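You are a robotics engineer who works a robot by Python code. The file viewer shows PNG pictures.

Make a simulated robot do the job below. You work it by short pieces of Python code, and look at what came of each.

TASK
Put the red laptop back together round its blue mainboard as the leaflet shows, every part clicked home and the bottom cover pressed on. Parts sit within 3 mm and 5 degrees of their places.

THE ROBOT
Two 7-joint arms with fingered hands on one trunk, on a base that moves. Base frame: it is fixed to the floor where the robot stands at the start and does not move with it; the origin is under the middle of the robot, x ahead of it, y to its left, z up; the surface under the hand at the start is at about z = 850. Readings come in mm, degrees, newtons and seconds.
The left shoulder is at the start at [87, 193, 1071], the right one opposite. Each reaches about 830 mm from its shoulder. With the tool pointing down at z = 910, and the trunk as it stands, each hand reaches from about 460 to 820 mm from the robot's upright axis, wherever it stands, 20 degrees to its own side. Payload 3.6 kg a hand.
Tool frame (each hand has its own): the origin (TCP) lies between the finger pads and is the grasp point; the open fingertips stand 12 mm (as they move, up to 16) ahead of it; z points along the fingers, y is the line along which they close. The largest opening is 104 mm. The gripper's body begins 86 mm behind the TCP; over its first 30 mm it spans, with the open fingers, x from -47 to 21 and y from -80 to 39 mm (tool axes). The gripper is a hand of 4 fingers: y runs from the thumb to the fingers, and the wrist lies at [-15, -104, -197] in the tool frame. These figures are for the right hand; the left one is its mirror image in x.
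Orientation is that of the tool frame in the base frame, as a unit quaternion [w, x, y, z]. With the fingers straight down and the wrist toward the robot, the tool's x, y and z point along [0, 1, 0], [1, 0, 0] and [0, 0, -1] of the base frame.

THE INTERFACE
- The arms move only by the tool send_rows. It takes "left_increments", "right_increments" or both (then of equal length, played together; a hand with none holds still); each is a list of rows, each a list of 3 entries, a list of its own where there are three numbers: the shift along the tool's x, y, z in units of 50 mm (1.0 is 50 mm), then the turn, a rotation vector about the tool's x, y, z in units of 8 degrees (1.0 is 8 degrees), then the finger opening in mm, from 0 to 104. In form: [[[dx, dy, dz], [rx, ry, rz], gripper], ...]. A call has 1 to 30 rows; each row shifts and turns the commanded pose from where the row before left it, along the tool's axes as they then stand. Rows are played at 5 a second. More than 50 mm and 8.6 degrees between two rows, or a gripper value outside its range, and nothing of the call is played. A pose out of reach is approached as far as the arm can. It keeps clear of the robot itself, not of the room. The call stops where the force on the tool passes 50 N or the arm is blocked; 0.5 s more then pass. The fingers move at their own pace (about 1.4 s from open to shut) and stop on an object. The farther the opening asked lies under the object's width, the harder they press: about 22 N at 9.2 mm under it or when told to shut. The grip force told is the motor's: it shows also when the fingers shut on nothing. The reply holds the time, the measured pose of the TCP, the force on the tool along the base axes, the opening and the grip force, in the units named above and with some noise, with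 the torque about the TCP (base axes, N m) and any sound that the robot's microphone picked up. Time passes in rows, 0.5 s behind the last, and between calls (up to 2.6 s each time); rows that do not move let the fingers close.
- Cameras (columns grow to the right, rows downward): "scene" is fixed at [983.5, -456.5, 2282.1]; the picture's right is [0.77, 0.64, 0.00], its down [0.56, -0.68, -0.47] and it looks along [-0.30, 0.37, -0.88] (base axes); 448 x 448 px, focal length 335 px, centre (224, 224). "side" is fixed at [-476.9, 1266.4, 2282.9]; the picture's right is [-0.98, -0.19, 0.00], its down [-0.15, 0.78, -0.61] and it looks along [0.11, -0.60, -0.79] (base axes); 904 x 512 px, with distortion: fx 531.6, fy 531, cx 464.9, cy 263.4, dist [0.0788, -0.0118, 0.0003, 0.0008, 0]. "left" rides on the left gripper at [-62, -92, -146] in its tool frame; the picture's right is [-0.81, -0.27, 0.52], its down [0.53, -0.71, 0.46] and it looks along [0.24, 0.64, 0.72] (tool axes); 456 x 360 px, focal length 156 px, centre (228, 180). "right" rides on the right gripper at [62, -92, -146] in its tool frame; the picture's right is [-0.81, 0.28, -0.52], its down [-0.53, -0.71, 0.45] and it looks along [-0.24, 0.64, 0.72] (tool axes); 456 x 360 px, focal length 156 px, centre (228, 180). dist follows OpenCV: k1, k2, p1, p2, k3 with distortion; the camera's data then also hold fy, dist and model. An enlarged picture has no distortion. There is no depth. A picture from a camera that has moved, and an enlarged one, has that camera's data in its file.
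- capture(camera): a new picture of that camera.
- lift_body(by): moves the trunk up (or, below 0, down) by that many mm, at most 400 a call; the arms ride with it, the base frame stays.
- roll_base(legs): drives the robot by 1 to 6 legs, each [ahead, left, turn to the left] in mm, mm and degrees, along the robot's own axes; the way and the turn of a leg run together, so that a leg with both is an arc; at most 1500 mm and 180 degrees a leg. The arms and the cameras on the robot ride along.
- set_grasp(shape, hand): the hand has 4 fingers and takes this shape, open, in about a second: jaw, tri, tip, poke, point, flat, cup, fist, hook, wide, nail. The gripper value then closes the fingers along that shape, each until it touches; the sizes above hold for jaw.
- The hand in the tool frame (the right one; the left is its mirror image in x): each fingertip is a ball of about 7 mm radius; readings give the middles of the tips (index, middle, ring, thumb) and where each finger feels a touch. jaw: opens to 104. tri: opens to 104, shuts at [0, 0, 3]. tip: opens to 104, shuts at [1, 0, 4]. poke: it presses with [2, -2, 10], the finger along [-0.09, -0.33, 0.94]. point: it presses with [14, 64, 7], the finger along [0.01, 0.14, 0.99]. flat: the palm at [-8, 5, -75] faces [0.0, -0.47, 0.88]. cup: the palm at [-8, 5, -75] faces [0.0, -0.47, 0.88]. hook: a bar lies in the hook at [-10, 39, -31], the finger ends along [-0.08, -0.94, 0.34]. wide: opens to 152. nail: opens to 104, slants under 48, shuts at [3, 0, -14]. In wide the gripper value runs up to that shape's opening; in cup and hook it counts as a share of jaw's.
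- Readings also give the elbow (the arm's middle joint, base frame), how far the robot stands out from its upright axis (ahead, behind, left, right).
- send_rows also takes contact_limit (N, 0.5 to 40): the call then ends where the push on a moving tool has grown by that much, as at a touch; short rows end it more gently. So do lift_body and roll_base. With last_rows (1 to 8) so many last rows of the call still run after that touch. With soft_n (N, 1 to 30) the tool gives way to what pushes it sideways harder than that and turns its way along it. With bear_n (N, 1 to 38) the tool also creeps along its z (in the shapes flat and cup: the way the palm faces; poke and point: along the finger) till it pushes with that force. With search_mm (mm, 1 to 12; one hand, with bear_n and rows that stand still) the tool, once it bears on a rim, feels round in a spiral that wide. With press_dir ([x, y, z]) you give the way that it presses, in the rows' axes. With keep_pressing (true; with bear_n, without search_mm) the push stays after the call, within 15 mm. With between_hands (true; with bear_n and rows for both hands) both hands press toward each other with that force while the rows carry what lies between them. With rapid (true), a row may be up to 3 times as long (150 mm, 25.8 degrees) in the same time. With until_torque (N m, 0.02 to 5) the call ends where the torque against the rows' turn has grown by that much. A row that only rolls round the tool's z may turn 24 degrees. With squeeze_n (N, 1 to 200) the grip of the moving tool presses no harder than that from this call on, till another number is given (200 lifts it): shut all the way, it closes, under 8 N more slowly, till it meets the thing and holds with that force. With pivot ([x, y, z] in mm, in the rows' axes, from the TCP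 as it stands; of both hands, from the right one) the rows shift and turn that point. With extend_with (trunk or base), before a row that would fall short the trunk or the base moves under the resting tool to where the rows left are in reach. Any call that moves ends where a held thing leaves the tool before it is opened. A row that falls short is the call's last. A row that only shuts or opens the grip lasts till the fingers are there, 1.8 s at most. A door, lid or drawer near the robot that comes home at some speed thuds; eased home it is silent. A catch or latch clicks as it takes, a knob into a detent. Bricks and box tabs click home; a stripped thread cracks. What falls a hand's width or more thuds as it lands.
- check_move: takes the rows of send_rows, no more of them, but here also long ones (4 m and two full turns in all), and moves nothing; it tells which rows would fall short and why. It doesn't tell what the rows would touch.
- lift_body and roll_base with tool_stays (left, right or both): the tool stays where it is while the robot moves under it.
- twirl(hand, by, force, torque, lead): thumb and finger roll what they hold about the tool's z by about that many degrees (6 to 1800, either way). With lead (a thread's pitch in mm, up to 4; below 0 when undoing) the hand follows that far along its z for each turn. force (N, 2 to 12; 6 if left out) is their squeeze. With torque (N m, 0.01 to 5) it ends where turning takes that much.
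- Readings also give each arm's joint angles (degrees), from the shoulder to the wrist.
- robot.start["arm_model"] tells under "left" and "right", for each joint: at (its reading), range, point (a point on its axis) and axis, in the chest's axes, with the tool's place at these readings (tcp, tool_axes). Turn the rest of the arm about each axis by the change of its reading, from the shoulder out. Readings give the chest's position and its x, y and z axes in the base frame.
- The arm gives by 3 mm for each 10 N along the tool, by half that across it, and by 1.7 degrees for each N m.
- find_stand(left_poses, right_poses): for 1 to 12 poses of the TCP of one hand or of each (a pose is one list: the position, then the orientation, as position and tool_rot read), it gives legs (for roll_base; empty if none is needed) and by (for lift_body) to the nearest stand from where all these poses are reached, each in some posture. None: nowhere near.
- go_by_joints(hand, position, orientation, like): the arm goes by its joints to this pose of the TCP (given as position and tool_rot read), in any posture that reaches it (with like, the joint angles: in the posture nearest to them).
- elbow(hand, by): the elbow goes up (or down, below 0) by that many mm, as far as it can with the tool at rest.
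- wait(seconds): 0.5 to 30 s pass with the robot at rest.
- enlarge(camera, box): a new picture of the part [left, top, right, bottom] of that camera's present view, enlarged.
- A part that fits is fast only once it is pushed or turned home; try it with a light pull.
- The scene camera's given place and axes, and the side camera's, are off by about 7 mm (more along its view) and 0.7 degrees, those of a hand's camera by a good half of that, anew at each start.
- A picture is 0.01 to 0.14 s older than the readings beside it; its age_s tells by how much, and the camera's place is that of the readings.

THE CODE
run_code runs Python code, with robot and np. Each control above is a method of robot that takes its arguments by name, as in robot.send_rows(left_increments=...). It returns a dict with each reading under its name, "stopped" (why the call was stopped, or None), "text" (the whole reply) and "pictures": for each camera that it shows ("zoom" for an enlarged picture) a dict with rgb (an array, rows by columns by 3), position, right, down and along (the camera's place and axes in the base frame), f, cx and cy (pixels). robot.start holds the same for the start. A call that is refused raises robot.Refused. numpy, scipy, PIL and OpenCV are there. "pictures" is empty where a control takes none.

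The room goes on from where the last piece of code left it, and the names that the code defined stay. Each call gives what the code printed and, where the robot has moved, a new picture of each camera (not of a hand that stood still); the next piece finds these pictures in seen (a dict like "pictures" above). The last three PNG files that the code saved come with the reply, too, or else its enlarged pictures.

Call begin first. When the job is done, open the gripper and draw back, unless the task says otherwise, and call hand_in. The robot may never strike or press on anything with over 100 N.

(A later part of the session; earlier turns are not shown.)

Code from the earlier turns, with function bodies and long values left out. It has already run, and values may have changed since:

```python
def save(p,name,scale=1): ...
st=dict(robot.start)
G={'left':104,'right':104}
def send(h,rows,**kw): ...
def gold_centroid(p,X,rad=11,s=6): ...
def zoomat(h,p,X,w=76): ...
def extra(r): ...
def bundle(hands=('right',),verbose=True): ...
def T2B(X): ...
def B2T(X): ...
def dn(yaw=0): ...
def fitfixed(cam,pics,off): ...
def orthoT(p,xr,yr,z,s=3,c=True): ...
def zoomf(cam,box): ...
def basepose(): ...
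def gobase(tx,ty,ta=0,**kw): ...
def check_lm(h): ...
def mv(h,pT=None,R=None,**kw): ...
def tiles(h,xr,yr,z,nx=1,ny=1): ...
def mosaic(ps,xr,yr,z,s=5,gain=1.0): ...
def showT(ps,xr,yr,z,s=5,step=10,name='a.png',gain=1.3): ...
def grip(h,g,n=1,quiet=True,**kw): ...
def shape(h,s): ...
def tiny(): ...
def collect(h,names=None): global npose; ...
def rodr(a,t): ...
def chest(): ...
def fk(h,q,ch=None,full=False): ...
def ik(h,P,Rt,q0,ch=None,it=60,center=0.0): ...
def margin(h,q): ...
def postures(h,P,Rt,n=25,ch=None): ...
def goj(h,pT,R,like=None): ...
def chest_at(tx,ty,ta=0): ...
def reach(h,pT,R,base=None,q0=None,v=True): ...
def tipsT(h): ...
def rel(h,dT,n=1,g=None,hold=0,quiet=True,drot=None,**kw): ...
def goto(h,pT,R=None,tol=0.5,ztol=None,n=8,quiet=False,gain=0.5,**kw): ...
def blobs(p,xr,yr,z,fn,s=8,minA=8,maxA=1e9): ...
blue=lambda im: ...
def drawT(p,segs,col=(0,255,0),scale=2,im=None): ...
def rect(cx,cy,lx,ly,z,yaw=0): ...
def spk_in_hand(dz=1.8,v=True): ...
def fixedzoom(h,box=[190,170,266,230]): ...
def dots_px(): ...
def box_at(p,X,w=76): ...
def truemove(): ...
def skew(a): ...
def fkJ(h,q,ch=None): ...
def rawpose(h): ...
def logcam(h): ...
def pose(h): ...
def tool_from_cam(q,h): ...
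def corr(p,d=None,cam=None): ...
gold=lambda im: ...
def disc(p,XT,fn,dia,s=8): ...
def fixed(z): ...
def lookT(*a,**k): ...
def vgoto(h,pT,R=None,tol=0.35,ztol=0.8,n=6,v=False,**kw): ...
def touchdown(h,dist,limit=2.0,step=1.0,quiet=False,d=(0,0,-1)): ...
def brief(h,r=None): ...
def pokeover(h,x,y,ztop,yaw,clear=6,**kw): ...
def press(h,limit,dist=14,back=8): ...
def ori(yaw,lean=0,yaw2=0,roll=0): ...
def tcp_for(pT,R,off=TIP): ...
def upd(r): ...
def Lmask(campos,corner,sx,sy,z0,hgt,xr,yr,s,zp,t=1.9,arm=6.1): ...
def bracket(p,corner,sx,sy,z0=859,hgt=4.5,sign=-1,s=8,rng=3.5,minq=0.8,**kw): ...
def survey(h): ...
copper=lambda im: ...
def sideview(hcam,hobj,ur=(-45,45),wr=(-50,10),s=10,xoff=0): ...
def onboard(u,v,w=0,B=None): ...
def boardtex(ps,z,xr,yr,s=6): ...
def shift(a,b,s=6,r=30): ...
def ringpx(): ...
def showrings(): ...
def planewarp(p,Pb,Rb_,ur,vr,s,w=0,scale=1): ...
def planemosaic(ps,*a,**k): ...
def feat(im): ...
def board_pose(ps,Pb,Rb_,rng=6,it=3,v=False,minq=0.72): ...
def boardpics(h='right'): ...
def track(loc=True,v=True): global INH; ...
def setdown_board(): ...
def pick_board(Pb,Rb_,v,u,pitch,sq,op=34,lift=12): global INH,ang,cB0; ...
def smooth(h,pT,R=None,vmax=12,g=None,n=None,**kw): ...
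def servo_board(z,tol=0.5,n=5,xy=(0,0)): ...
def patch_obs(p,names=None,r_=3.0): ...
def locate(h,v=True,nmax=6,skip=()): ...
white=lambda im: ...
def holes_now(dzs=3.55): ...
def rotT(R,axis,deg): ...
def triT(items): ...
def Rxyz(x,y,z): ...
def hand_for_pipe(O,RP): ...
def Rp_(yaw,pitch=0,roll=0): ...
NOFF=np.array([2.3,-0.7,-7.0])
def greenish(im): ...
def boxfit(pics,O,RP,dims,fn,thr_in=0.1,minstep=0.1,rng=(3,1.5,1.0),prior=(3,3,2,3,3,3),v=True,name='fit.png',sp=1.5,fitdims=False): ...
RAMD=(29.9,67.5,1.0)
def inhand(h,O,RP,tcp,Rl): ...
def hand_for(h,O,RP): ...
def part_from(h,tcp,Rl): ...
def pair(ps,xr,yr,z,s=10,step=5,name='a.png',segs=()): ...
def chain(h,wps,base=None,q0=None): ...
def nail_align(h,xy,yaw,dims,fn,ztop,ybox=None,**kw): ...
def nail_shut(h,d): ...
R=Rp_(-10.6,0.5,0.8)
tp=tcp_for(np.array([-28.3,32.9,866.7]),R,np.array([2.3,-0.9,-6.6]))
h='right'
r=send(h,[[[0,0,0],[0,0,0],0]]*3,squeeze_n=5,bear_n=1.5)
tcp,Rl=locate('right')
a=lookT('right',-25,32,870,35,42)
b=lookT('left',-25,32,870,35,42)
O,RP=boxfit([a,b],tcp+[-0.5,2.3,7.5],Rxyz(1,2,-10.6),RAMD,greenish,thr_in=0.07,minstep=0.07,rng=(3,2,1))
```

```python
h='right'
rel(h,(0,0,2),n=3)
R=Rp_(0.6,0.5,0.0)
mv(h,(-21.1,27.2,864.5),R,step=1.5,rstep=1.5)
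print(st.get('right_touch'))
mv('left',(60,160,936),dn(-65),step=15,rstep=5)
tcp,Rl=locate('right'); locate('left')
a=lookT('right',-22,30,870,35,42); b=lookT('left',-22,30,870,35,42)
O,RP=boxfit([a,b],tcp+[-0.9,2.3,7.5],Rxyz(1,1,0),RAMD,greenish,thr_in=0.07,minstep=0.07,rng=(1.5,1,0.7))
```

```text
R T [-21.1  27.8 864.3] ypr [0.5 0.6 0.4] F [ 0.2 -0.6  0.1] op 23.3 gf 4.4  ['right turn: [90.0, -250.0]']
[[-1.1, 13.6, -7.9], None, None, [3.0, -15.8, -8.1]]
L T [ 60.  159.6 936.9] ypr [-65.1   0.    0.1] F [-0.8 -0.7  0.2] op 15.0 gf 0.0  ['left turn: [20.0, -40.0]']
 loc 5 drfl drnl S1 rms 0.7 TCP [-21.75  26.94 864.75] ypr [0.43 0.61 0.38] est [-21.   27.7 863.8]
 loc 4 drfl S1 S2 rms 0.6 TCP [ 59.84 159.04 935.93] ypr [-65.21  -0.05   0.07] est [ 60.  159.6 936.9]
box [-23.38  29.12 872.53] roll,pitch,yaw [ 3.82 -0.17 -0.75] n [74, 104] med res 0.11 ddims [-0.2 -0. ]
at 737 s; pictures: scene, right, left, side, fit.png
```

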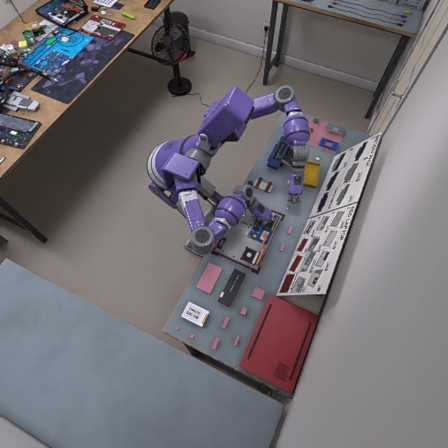

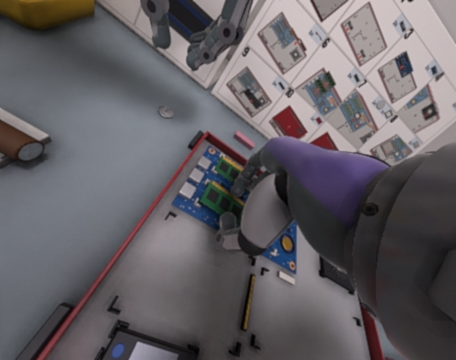

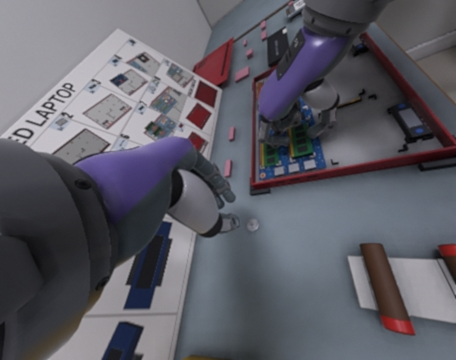

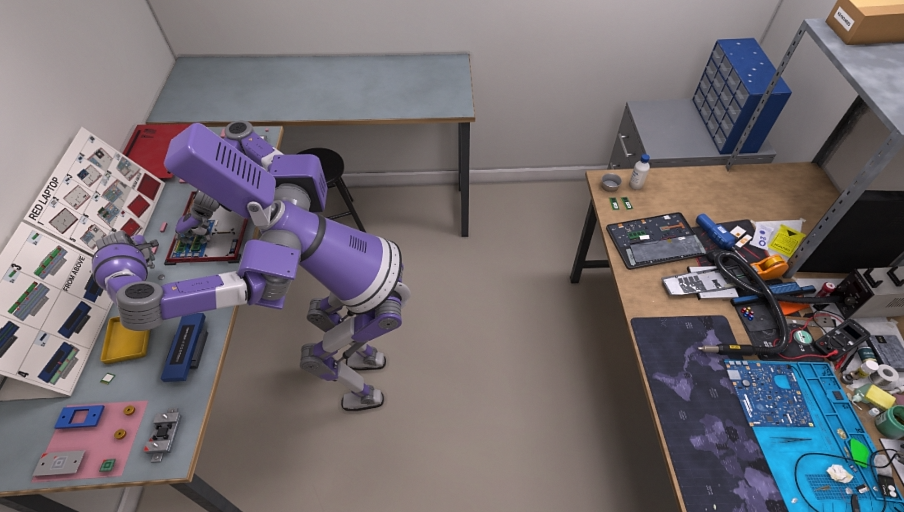

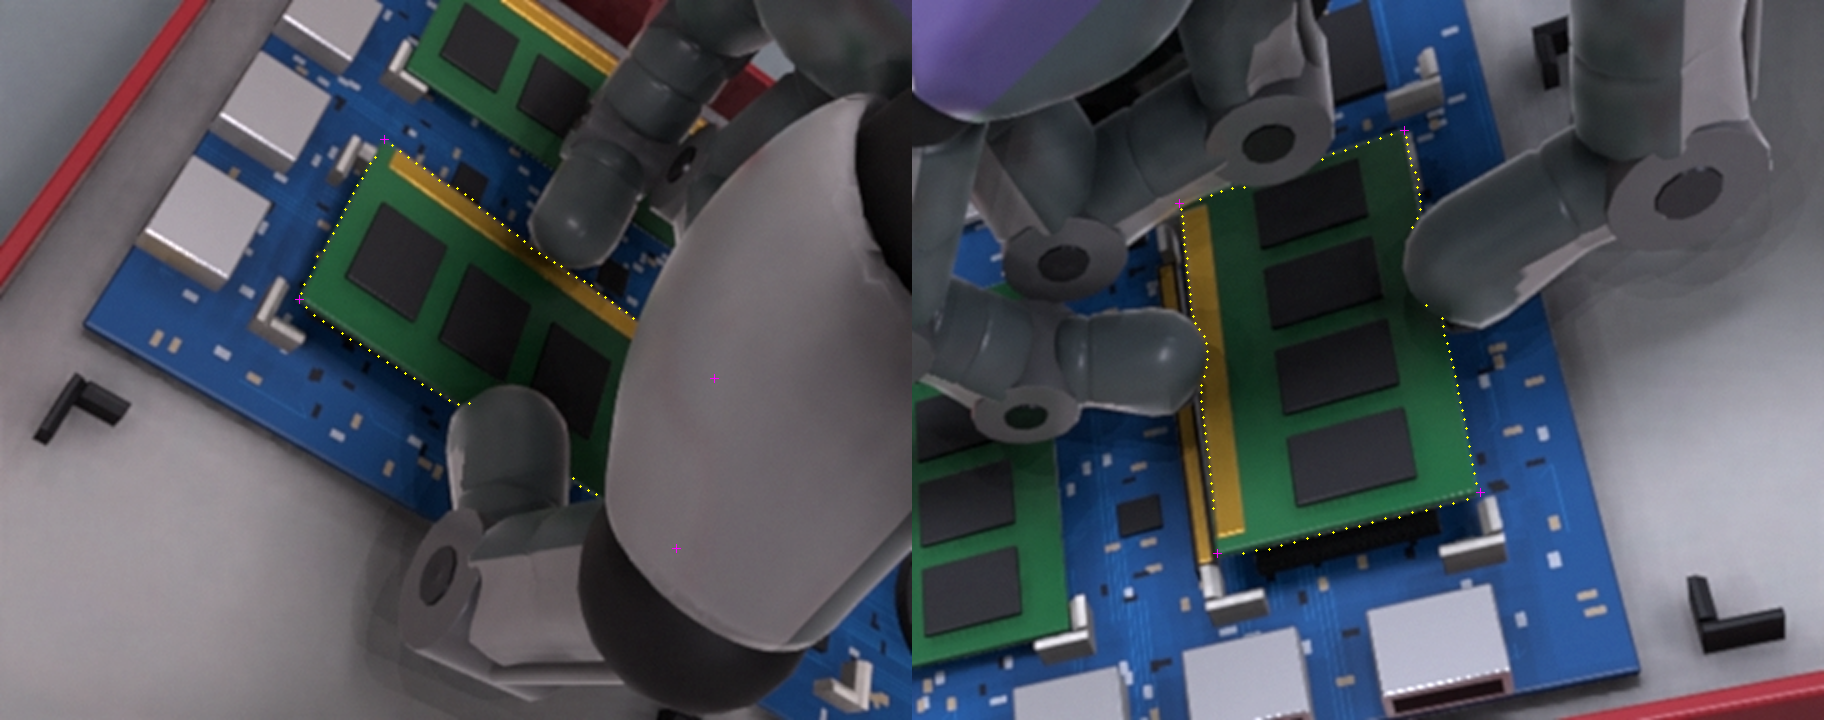

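```python
h='right'
inhand(h,O,RP,tcp,Rl)
Ot=np.array([-22.05,29.5,871.0]); tp,Rt=hand_for(h,Ot,Rxyz(0.5,-1,0)); print(tp)
mv(h,B2T(pose(h)[0]),Rt,rstep=1.2)
vgoto(h,tp,Rt,contact_limit=2)
tcp,Rl=locate('right')
a=lookT('right',-22,30,870,35,42); b=lookT('left',-22,30,870,35,42)
O,RP=part_from(h,tcp,Rl)
O,RP=boxfit([a,b],O,RP,RAMD,greenish,thr_in=0.07,minstep=0.07,rng=(1.2,0.8,0.6))
pair([a,b],(-45,0),(-12,72),867.4,s=10,segs=[(-22.05-16.1,29.5-34.8,-22.05+16.1,29.5+34.8)])
```

```text
[-20.28  26.89 863.39]
R T [-22.4  28.3 863.3] ypr [ 1.3 -0.2 -3.2] F [-0.7 -0.   0.2] op 23.3 gf 5.1  ['right turn: [80.0, -200.0]']
 vgoto it 3 marks 8 TCP [-20.23  27.09 862.79] err [-0.05 -0.21  0.6 ] rot [ 0.12 -0.09 -0.18] F [0.0, -0.6, 0.0]
 loc 5 drfl drnl drfr rms 0.39 TCP [-20.23  27.09 862.79] ypr [ 1.32 -0.07 -3.07] est [-20.4  26.8 861.7]
box [-20.4   28.72 869.17] roll,pitch,yaw [-0.61  5.88  0.07] n [73, 87] med res 0.09 ddims [ 2.23 -0.  ]
at 740 s; pictures: scene, right, side, fit.png, a.png
```

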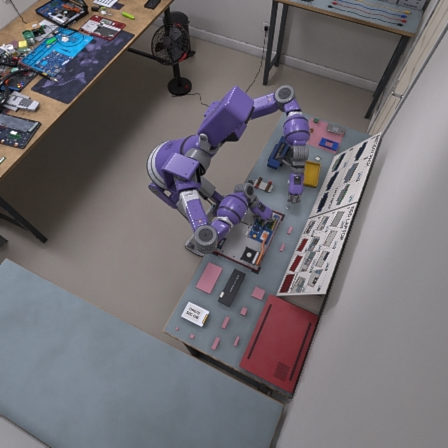

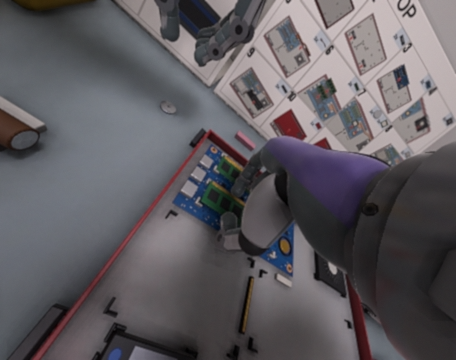

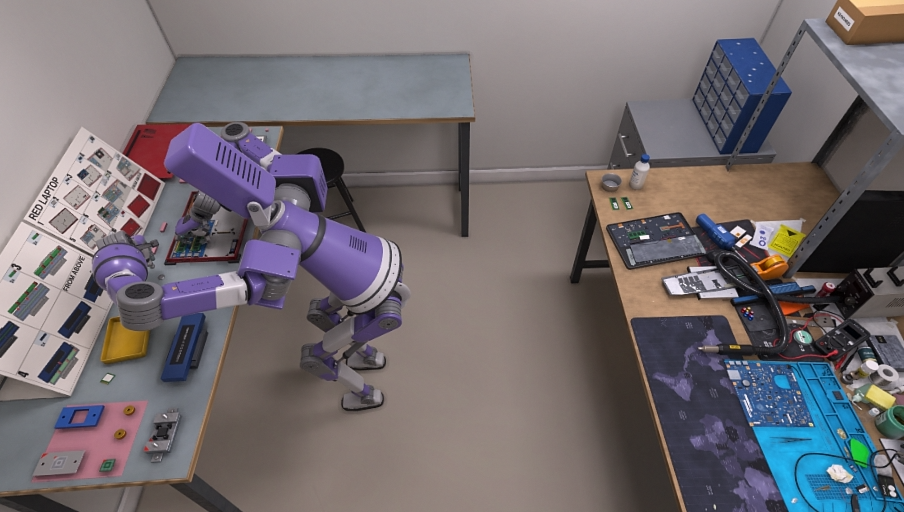

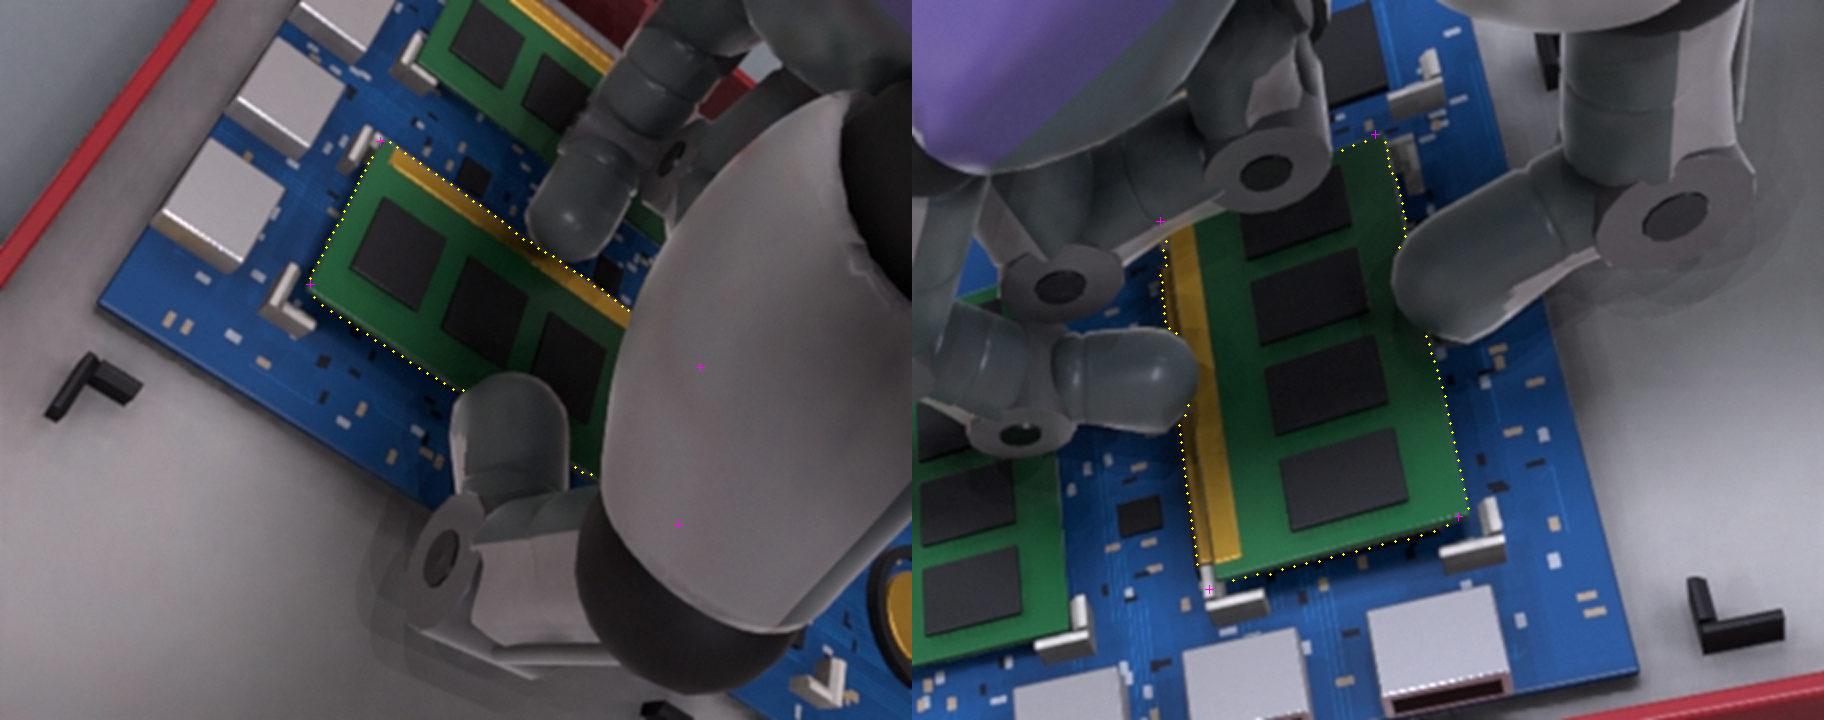

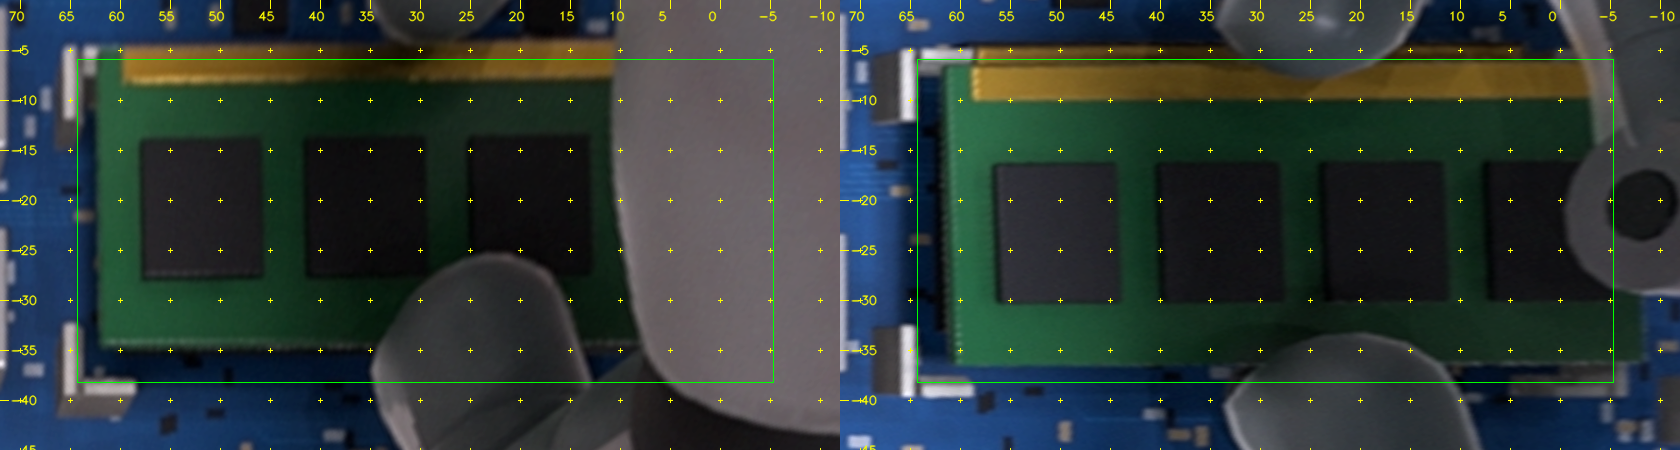

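```python
z0=867.4
for nm,u,v in (('far-left',(-4.4,62.3),(-6.4,61.2)),('near-left',(-34.3,62.0),(-36.3,60.0)),('chip1 fl',(-13.7,57.9),(-16.2,56.2)),('chip1 nl',(-27.3,57.7),(-30.1,56.0)),('chip3 fr',(-13.4,12.9),(-16.1,11.3))):
    print(nm,triT([(a,u,z0),(b,v,z0)]))
print(part_from(h,tcp,Rl))
tiny()
```

```text
far-left (array([ -6.69,  63.03, 870.08]), array([0.12, 0.12]))
near-left (array([-36.34,  62.78, 871.02]), array([0.11, 0.11]))
chip1 fl (array([-16.5 ,  58.94, 871.11]), array([0.05, 0.05]))
chip1 nl (array([-30.11,  58.96, 871.55]), array([0.17, 0.17]))
chip3 fr (array([-16.49,  15.39, 871.59]), array([0.03, 0.03]))
(array([-22.  ,  29.72, 870.4 ]), array([[ 1.  , -0.  , -0.02],
       [ 0.  ,  1.  , -0.01],
       [ 0.02,  0.01,  1.  ]]))
at 740 s; pictures: t.png
```

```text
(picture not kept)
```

```python
h='right'
vgoto(h,tcp+[-0.55,0.3,-0.6],Rl,tol=0.3,contact_limit=2)
touchdown(h,5,limit=1.5,step=0.7)
t2,R2=locate(h); print(st.get('right_touch'))
a=lookT('right',-22,30,868,35,42); b=lookT('left',-22,30,868,35,42)
pair([a,b],(-45,0),(-12,72),867.4,s=10,segs=[(-22.05-16.1,29.5-34.8,-22.05+16.1,29.5+34.8)])
```

```text
vgoto it 6 marks 8 TCP [-20.94  27.74 862.29] err [ 0.15 -0.35 -0.09] rot [-0.04 -0.03 -0.02] F [-1.0, -0.2, -0.7]
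R T [-19.8  27.4 859.7] ypr [ 1.3 -0.1 -3. ] F [ 1.  -0.5  0.5] op 23.1 gf 4.7 STOP stopped in row 4 (right hand): the force on the tool changed by as much as was asked; the commanded  ['right turn: [80.0, -200.0]']
 loc 5 drfl drnl drfr rms 0.36 TCP [-20.32  26.64 860.88] ypr [ 1.32  0.01 -2.98] est [-19.8  27.4 859.7]
[[-1.4, 14.2, -7.4], None, None, [2.2, -15.1, -8.5]]
at 745 s; pictures: scene, side, a.png
```

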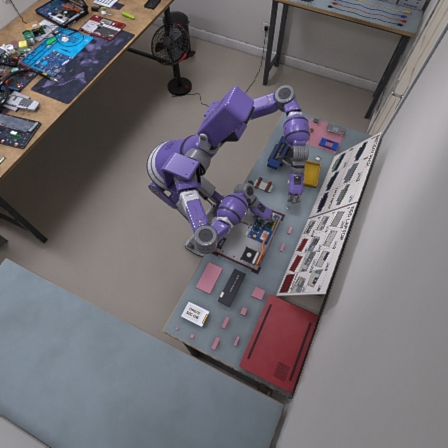

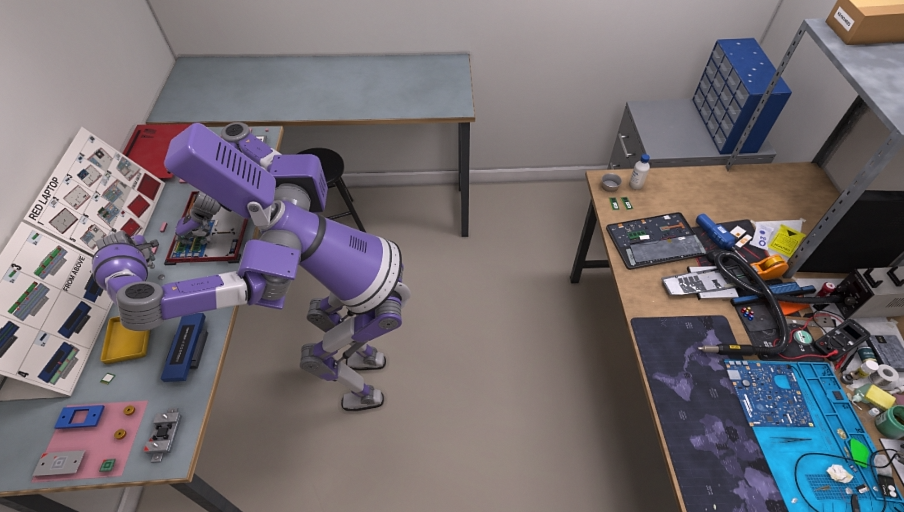

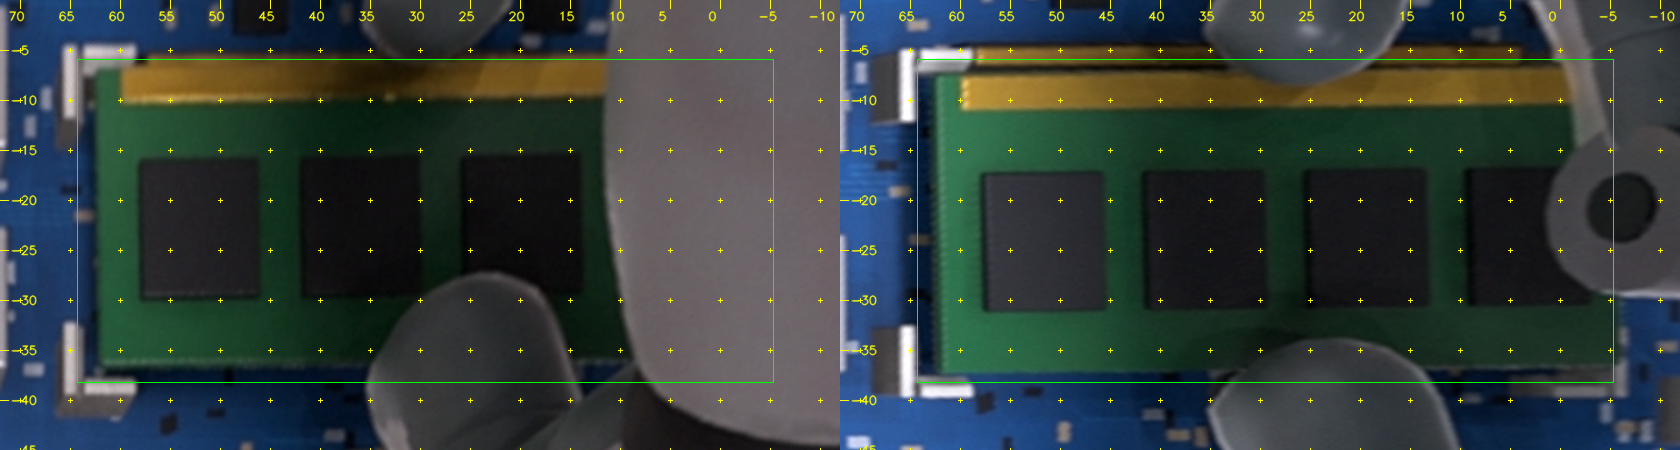

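```python
h='right'
vgoto(h,t2+[-0.2,0.8,-0.3],R2,tol=0.3,n=3,contact_limit=3)
r=send(h,[[[0,0,0],[0,0,0],29]]*2); G[h]=29; brief(h,r)
rel(h,(0,0,20),n=5)
mv(h,(-20,-5,935),dn(0),step=15)
shape(h,'poke'); G[h]=0; grip(h,0,2)
locate('right')
a=lookT('right',-22,30,868,35,42); b=lookT('left',-22,30,868,35,42)
pair([a,b],(-45,0),(-12,72),867,s=10,segs=[(-22.05-16.1,29.5-34.8,-22.05+16.1,29.5+34.8)])
```

```text
vgoto it 1 marks 8 TCP [-20.69  27.61 860.97] err [ 0.17 -0.16 -0.38] rot [-0.02  0.13 -0.03] F [0.4, 0.4, 0.0]
R T [-20.   27.9 860.1] ypr [ 1.3 -0.  -3. ] F [ 0.7 -0.7  0.9] op 28.5 gf 0.1  ['right turn: [80.0, -200.0]']
R T [-20.   -4.3 934.9] ypr [-0.  -0.1  0.1] F [-0.1  0.  -0.7] op 27.9 gf 0.1  ['right turn: [110.0, -240.0]']
 loc 6 drfr drfl bafl rms 0.3 TCP [-19.62  -3.89 935.34] ypr [-0.04 -0.04 -0.08] est [-19.7  -3.9 934.8]
at 751 s; pictures: scene, right, side, a.png
```

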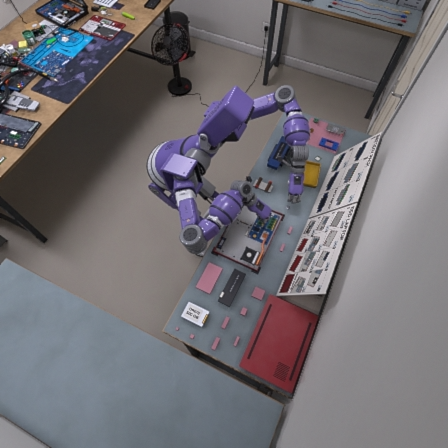

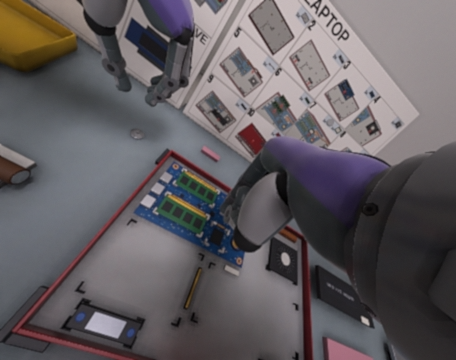

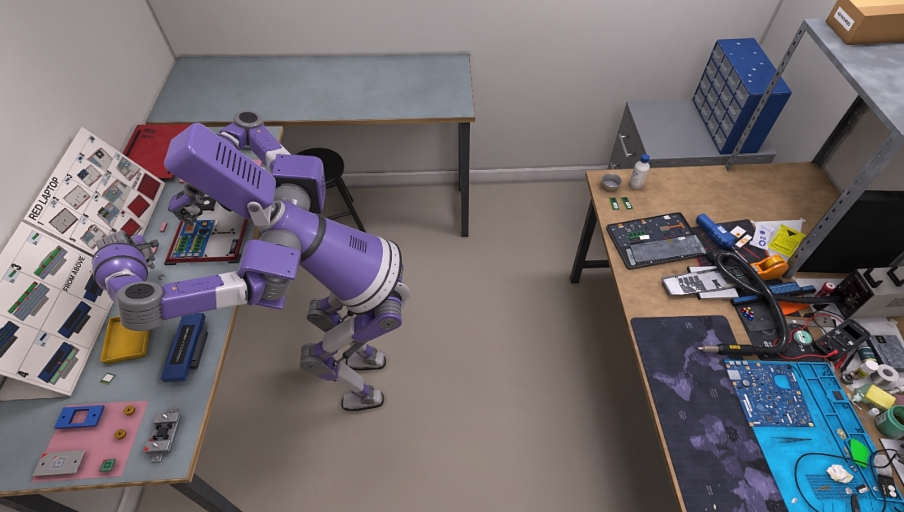

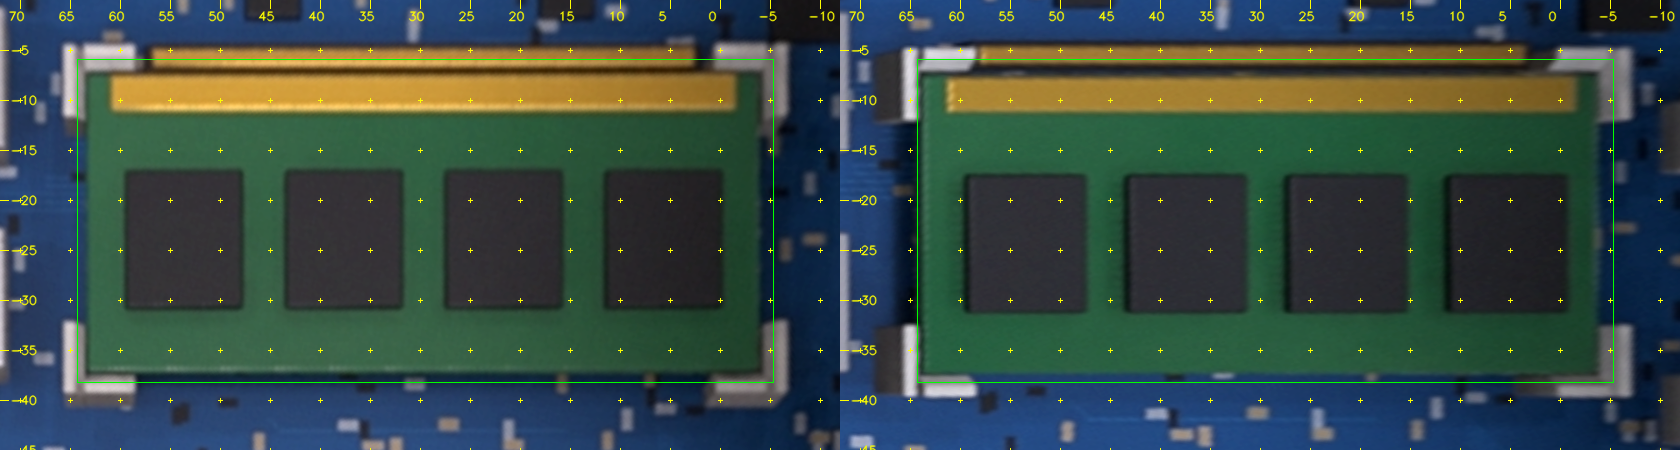

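```python
h='right'
pokeover(h,-23,30,868,0)
press(h,12,12)
mv(h,(-20,-60,925),dn(0),step=15)
locate('right')
a=lookT('right',-22,-48,866,30,45); b=lookT('left',-22,-48,866,30,45)
pair([a,b],(-50,-2),(-85,-8),866.5,s=11)
c=lookT('left',55,160,853,20,20); c2=lookT('right',55,160,853,20,20)
pair([c2,c],(35,85),(135,185),853.4,s=12,name='b.png')
```

```text
R T [-22.3  26.8 878.9] ypr [-0.2 -0.5  0.1] F [-0.1  0.4  1.6] op 0.0 gf 0.0 STOP stopped in row 17 (right hand): the force on the tool changed by as much as was asked; the commanded ['right turn: [120.0, -250.0]', 'heard: snap']
R T [-18.9 -59.9 924.9] ypr [-0.   0.2  0.3] F [ 0.4 -0.7  0.5] op 0.0 gf 0.1  ['right turn: [120.0, -230.0]']
 loc 8 bafl drfr banl rms 0.35 TCP [-20.3  -60.37 924.97] ypr [0.04 0.27 0.36] est [-18.9 -59.9 924.9]
at 759 s; pictures: scene, right, side, a.png, b.png
```

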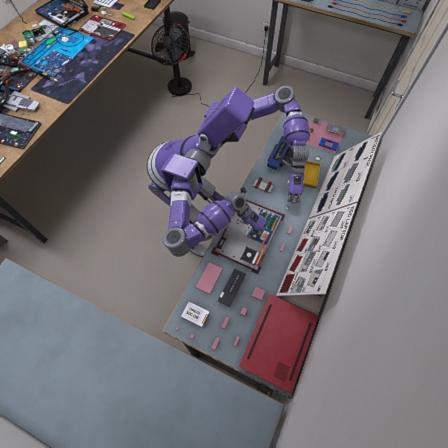

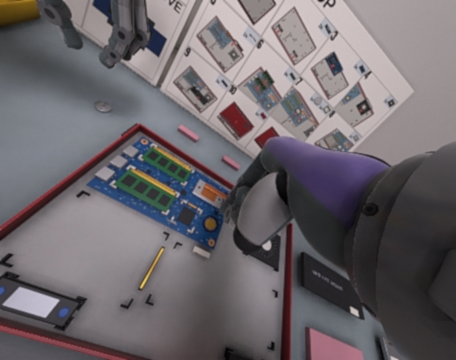

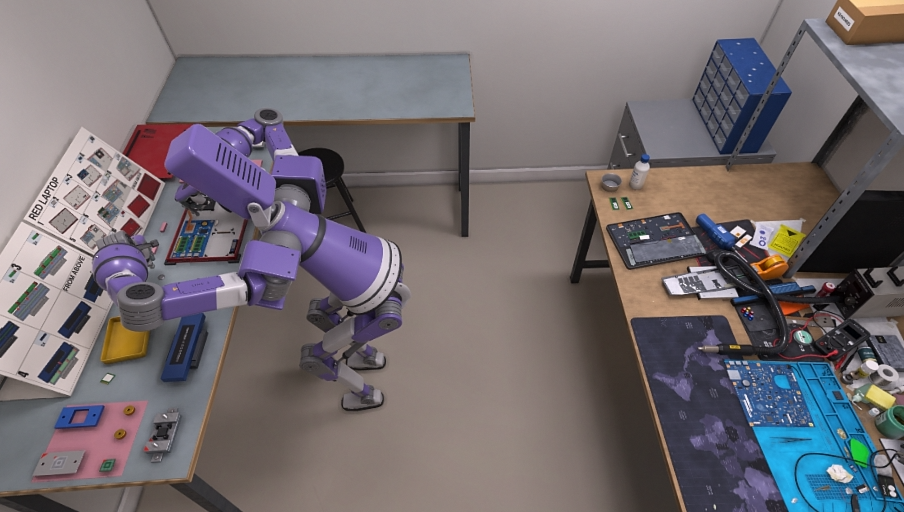

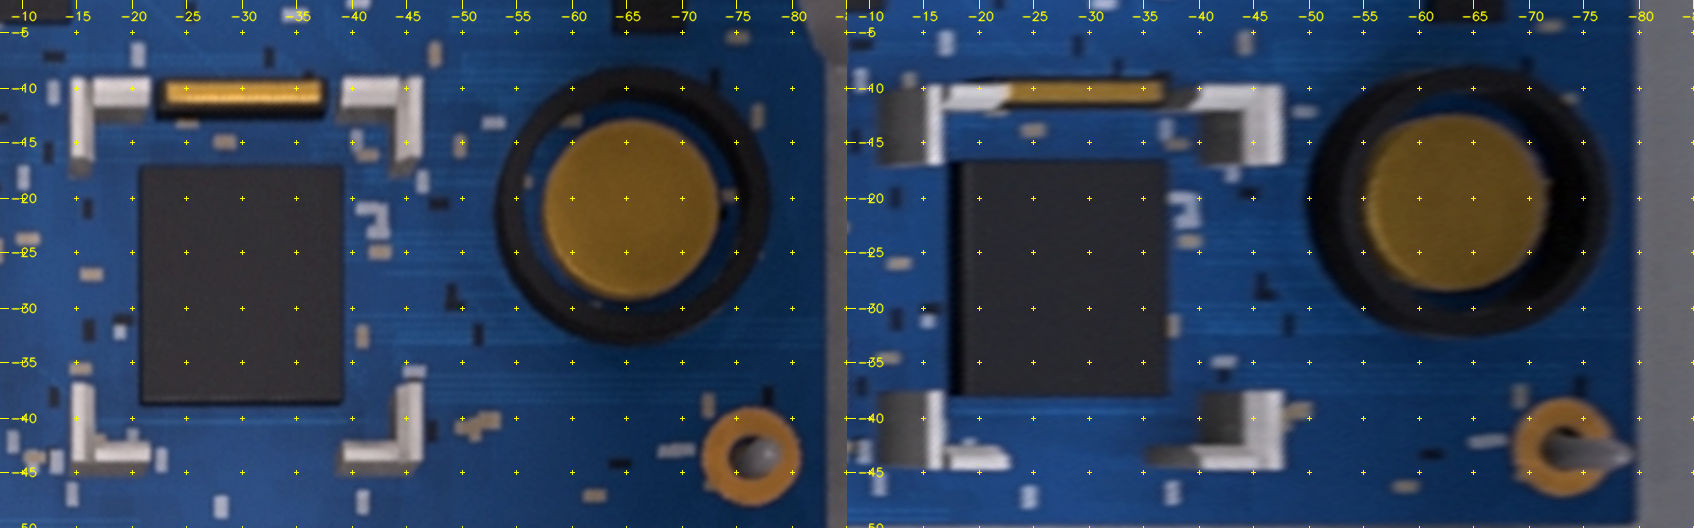

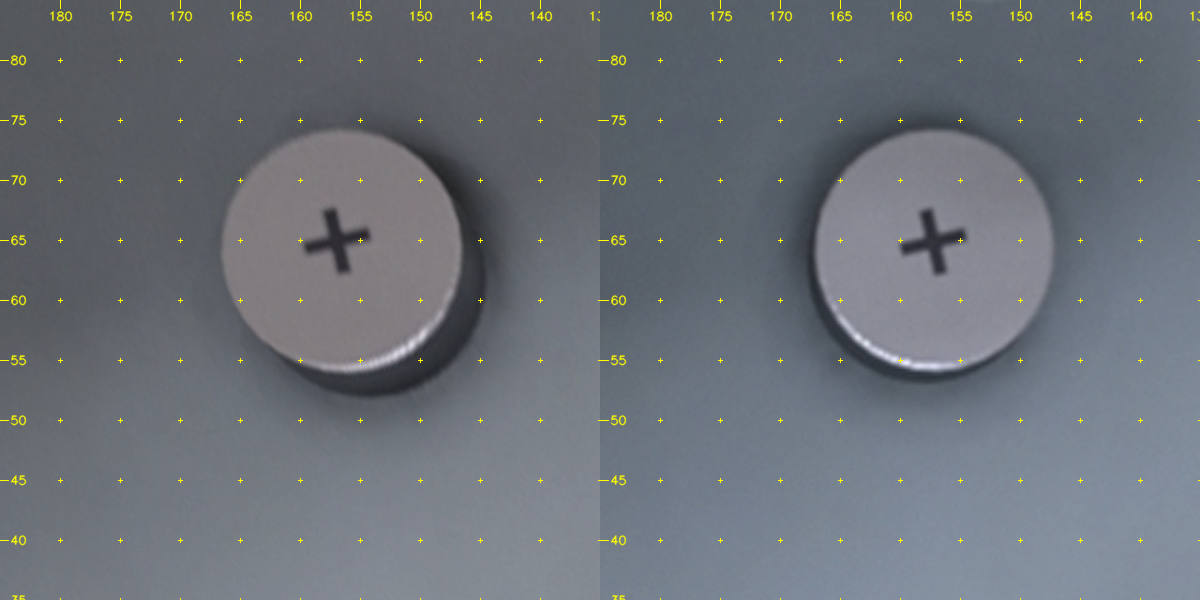

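```python
mv('left',(20,330,965),dn(-45),step=25)
h='right'
mv(h,(0,20,940),dn(-10),step=25)
shape(h,'nail'); G[h]=26; grip(h,26,2)
R=Rp_(-10,-1.5)
tp=tcp_for(np.array([64.3,157.0,850.3]),R,NOFF+[0.5,-0.2,0]); print(tp)
mv(h,tp+[0,0,70],R,step=25)
mv(h,tp+[0,0,20],R,step=12)
goto(h,tp+[0,0,9],R,n=3)
tcp,Rl=locate(h); locate('left')
a=lookT(h,64,157,853,25,25); b=lookT('left',64,157,853,30,30)
pair([a,b],(35,95),(130,185),853.5,s=12)
save(b,'l.png',2); print(tipsT(h))
```

```text
L T [ 21.6 330.7 963.9] ypr [-45.   -0.2   0.1] F [ 0.4 -0.6 -0.7] op 15.0 gf 0.1  ['left turn: [120.0, -120.0]']
R T [ -1.2  20.  941.2] ypr [-9.8 -0.3 -0.1] F [-0.1  0.5 -0.1] op 0.0 gf 0.0  ['right turn: [110.0, -240.0]']
[ 64.88 154.05 843.33]
R T [ 66.1 153.5 914.5] ypr [-10.3  -1.2  -0. ] F [1.1 0.2 0.6] op 26.3 gf 0.1  ['right turn: [110.0, -220.0]']
R T [ 64.1 153.6 860.8] ypr [-9.9 -1.7  0.3] F [0.8 0.2 0.1] op 26.3 gf 0.1  ['right turn: [70.0, -230.0]']
it 2 R T [ 64.4 154.1 852.6] ypr [-10.3  -1.6   0.1] F [ 0.5 -0.8 -0.4] op 26.3 gf 0.1  ['right turn: [60.0, -230.0]']
 loc 2  rms 0.2 TCP [ 64.08 153.08 853.46] ypr [-10.24  -1.56   0.07] est [ 64.4 154.1 852.6]
 loc 0 S1 S2 drfr drnr bafl banl rms 1.06 TCP [ 21.02 330.45 964.13] ypr [-45.14  -0.16   0.1 ] est [ 21.5 330.3 963.3]
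[[ 84.54 152.82 866.96]
 [ 57.41 146.09 899.36]
 [ 51.44 131.2  907.35]
 [ 44.07 160.14 867.43]]
at 771 s; pictures: scene, right, left, side, a.png, l.png
```

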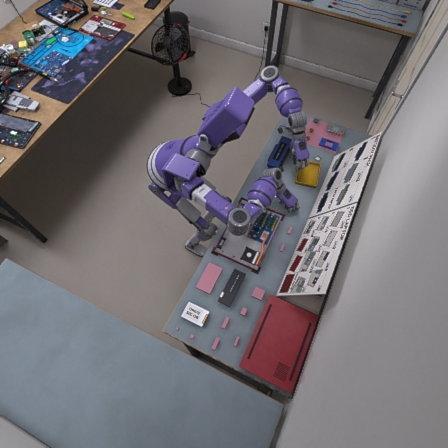

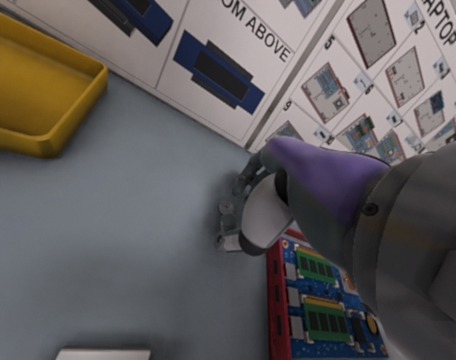

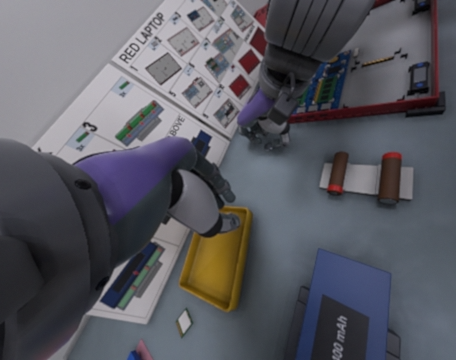

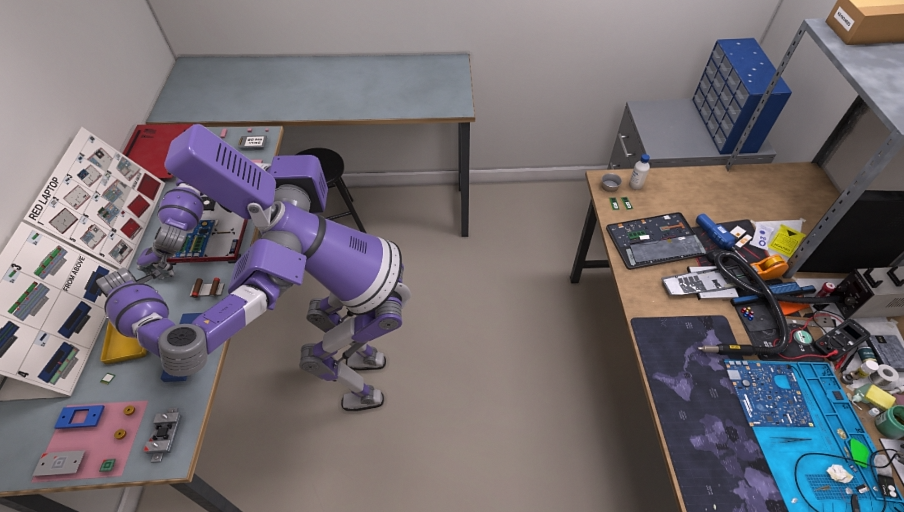

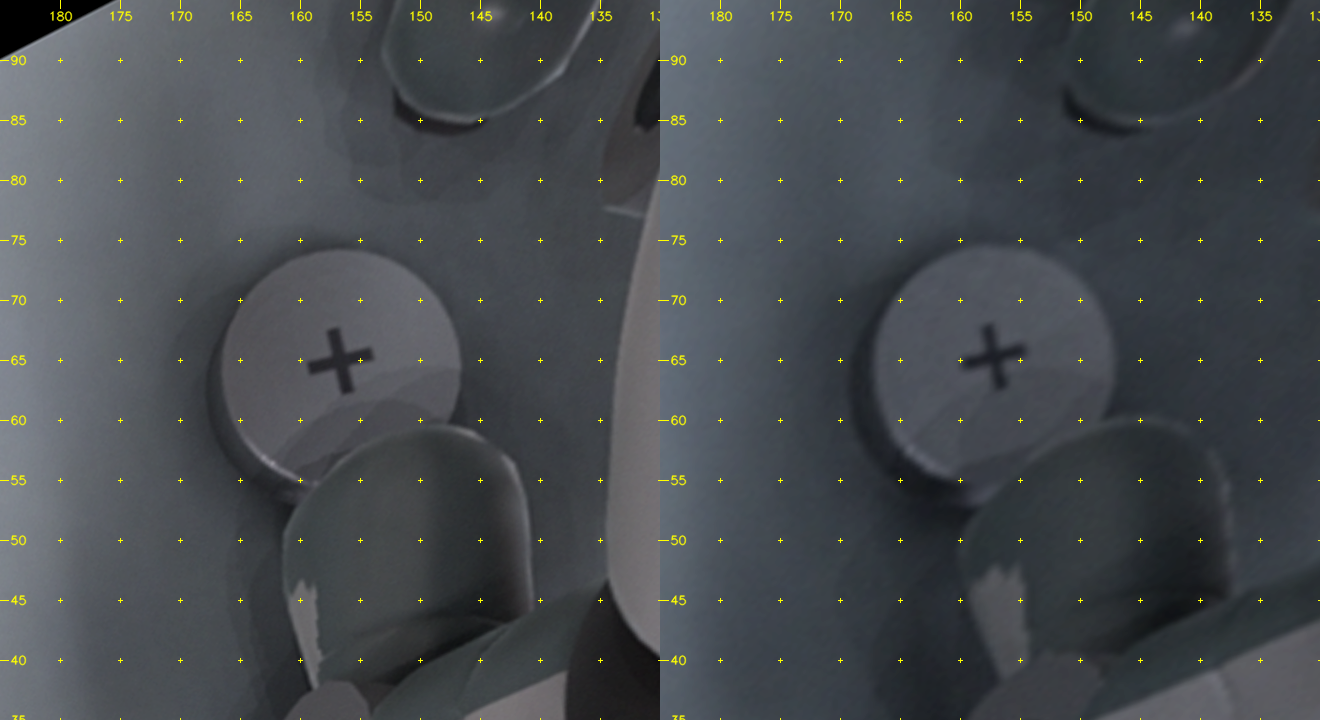

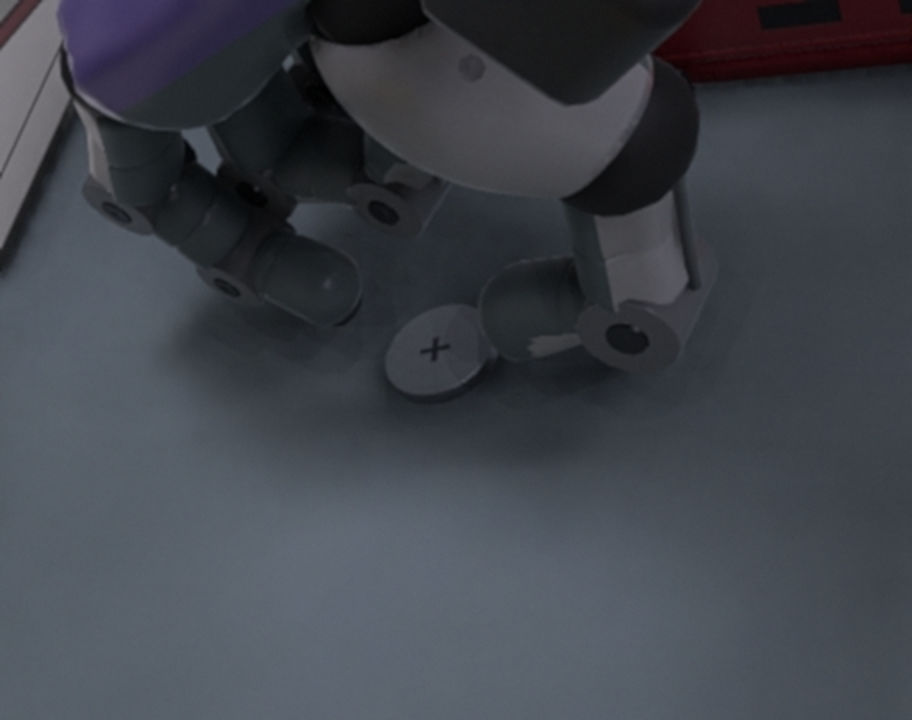

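```python
h='right'
nail_shut(h,np.array([0.5,0.8]))
b=lookT('left',64,157,853,25,25); save(b,'l0.png',2)
rel(h,(0,0,10),n=4,quiet=False); print(st.get('right_touch'))
b=lookT('left',64,157,863,25,25); save(b,'l1.png',2)
a=lookT('right',64,157,863,25,25); save(a,'r1.png',2)
```

```text
R T [ 65.3 155.5 843.5] ypr [-10.2  -1.5   0.1] F [ 0.3 -0.8  1.5] op 26.2 gf 0.1 STOP stopped in row 9 (right hand): the force on the tool changed by as much as was asked; the commanded  ['right turn: [60.0, -230.0]']
R T [ 65.  155.8 843.5] ypr [-10.2  -1.7   0.2] F [-1.3 -0.4  3.9] op 14.0 gf 4.5  ['right turn: [60.0, -230.0]']
[[1.0, 8.9, -8.2], None, None, [3.5, -12.0, -8.2]]
R T [ 65.4 155.3 851.5] ypr [-10.2  -1.6   0.1] F [ 0.8 -1.1  0. ] op 13.6 gf 4.9  ['right turn: [60.0, -230.0]']
[[0.6, 9.3, -8.2], None, None, [2.6, -10.2, -8.2]]
at 777 s; pictures: scene, right, side, l0.png, l1.png, r1.png
```

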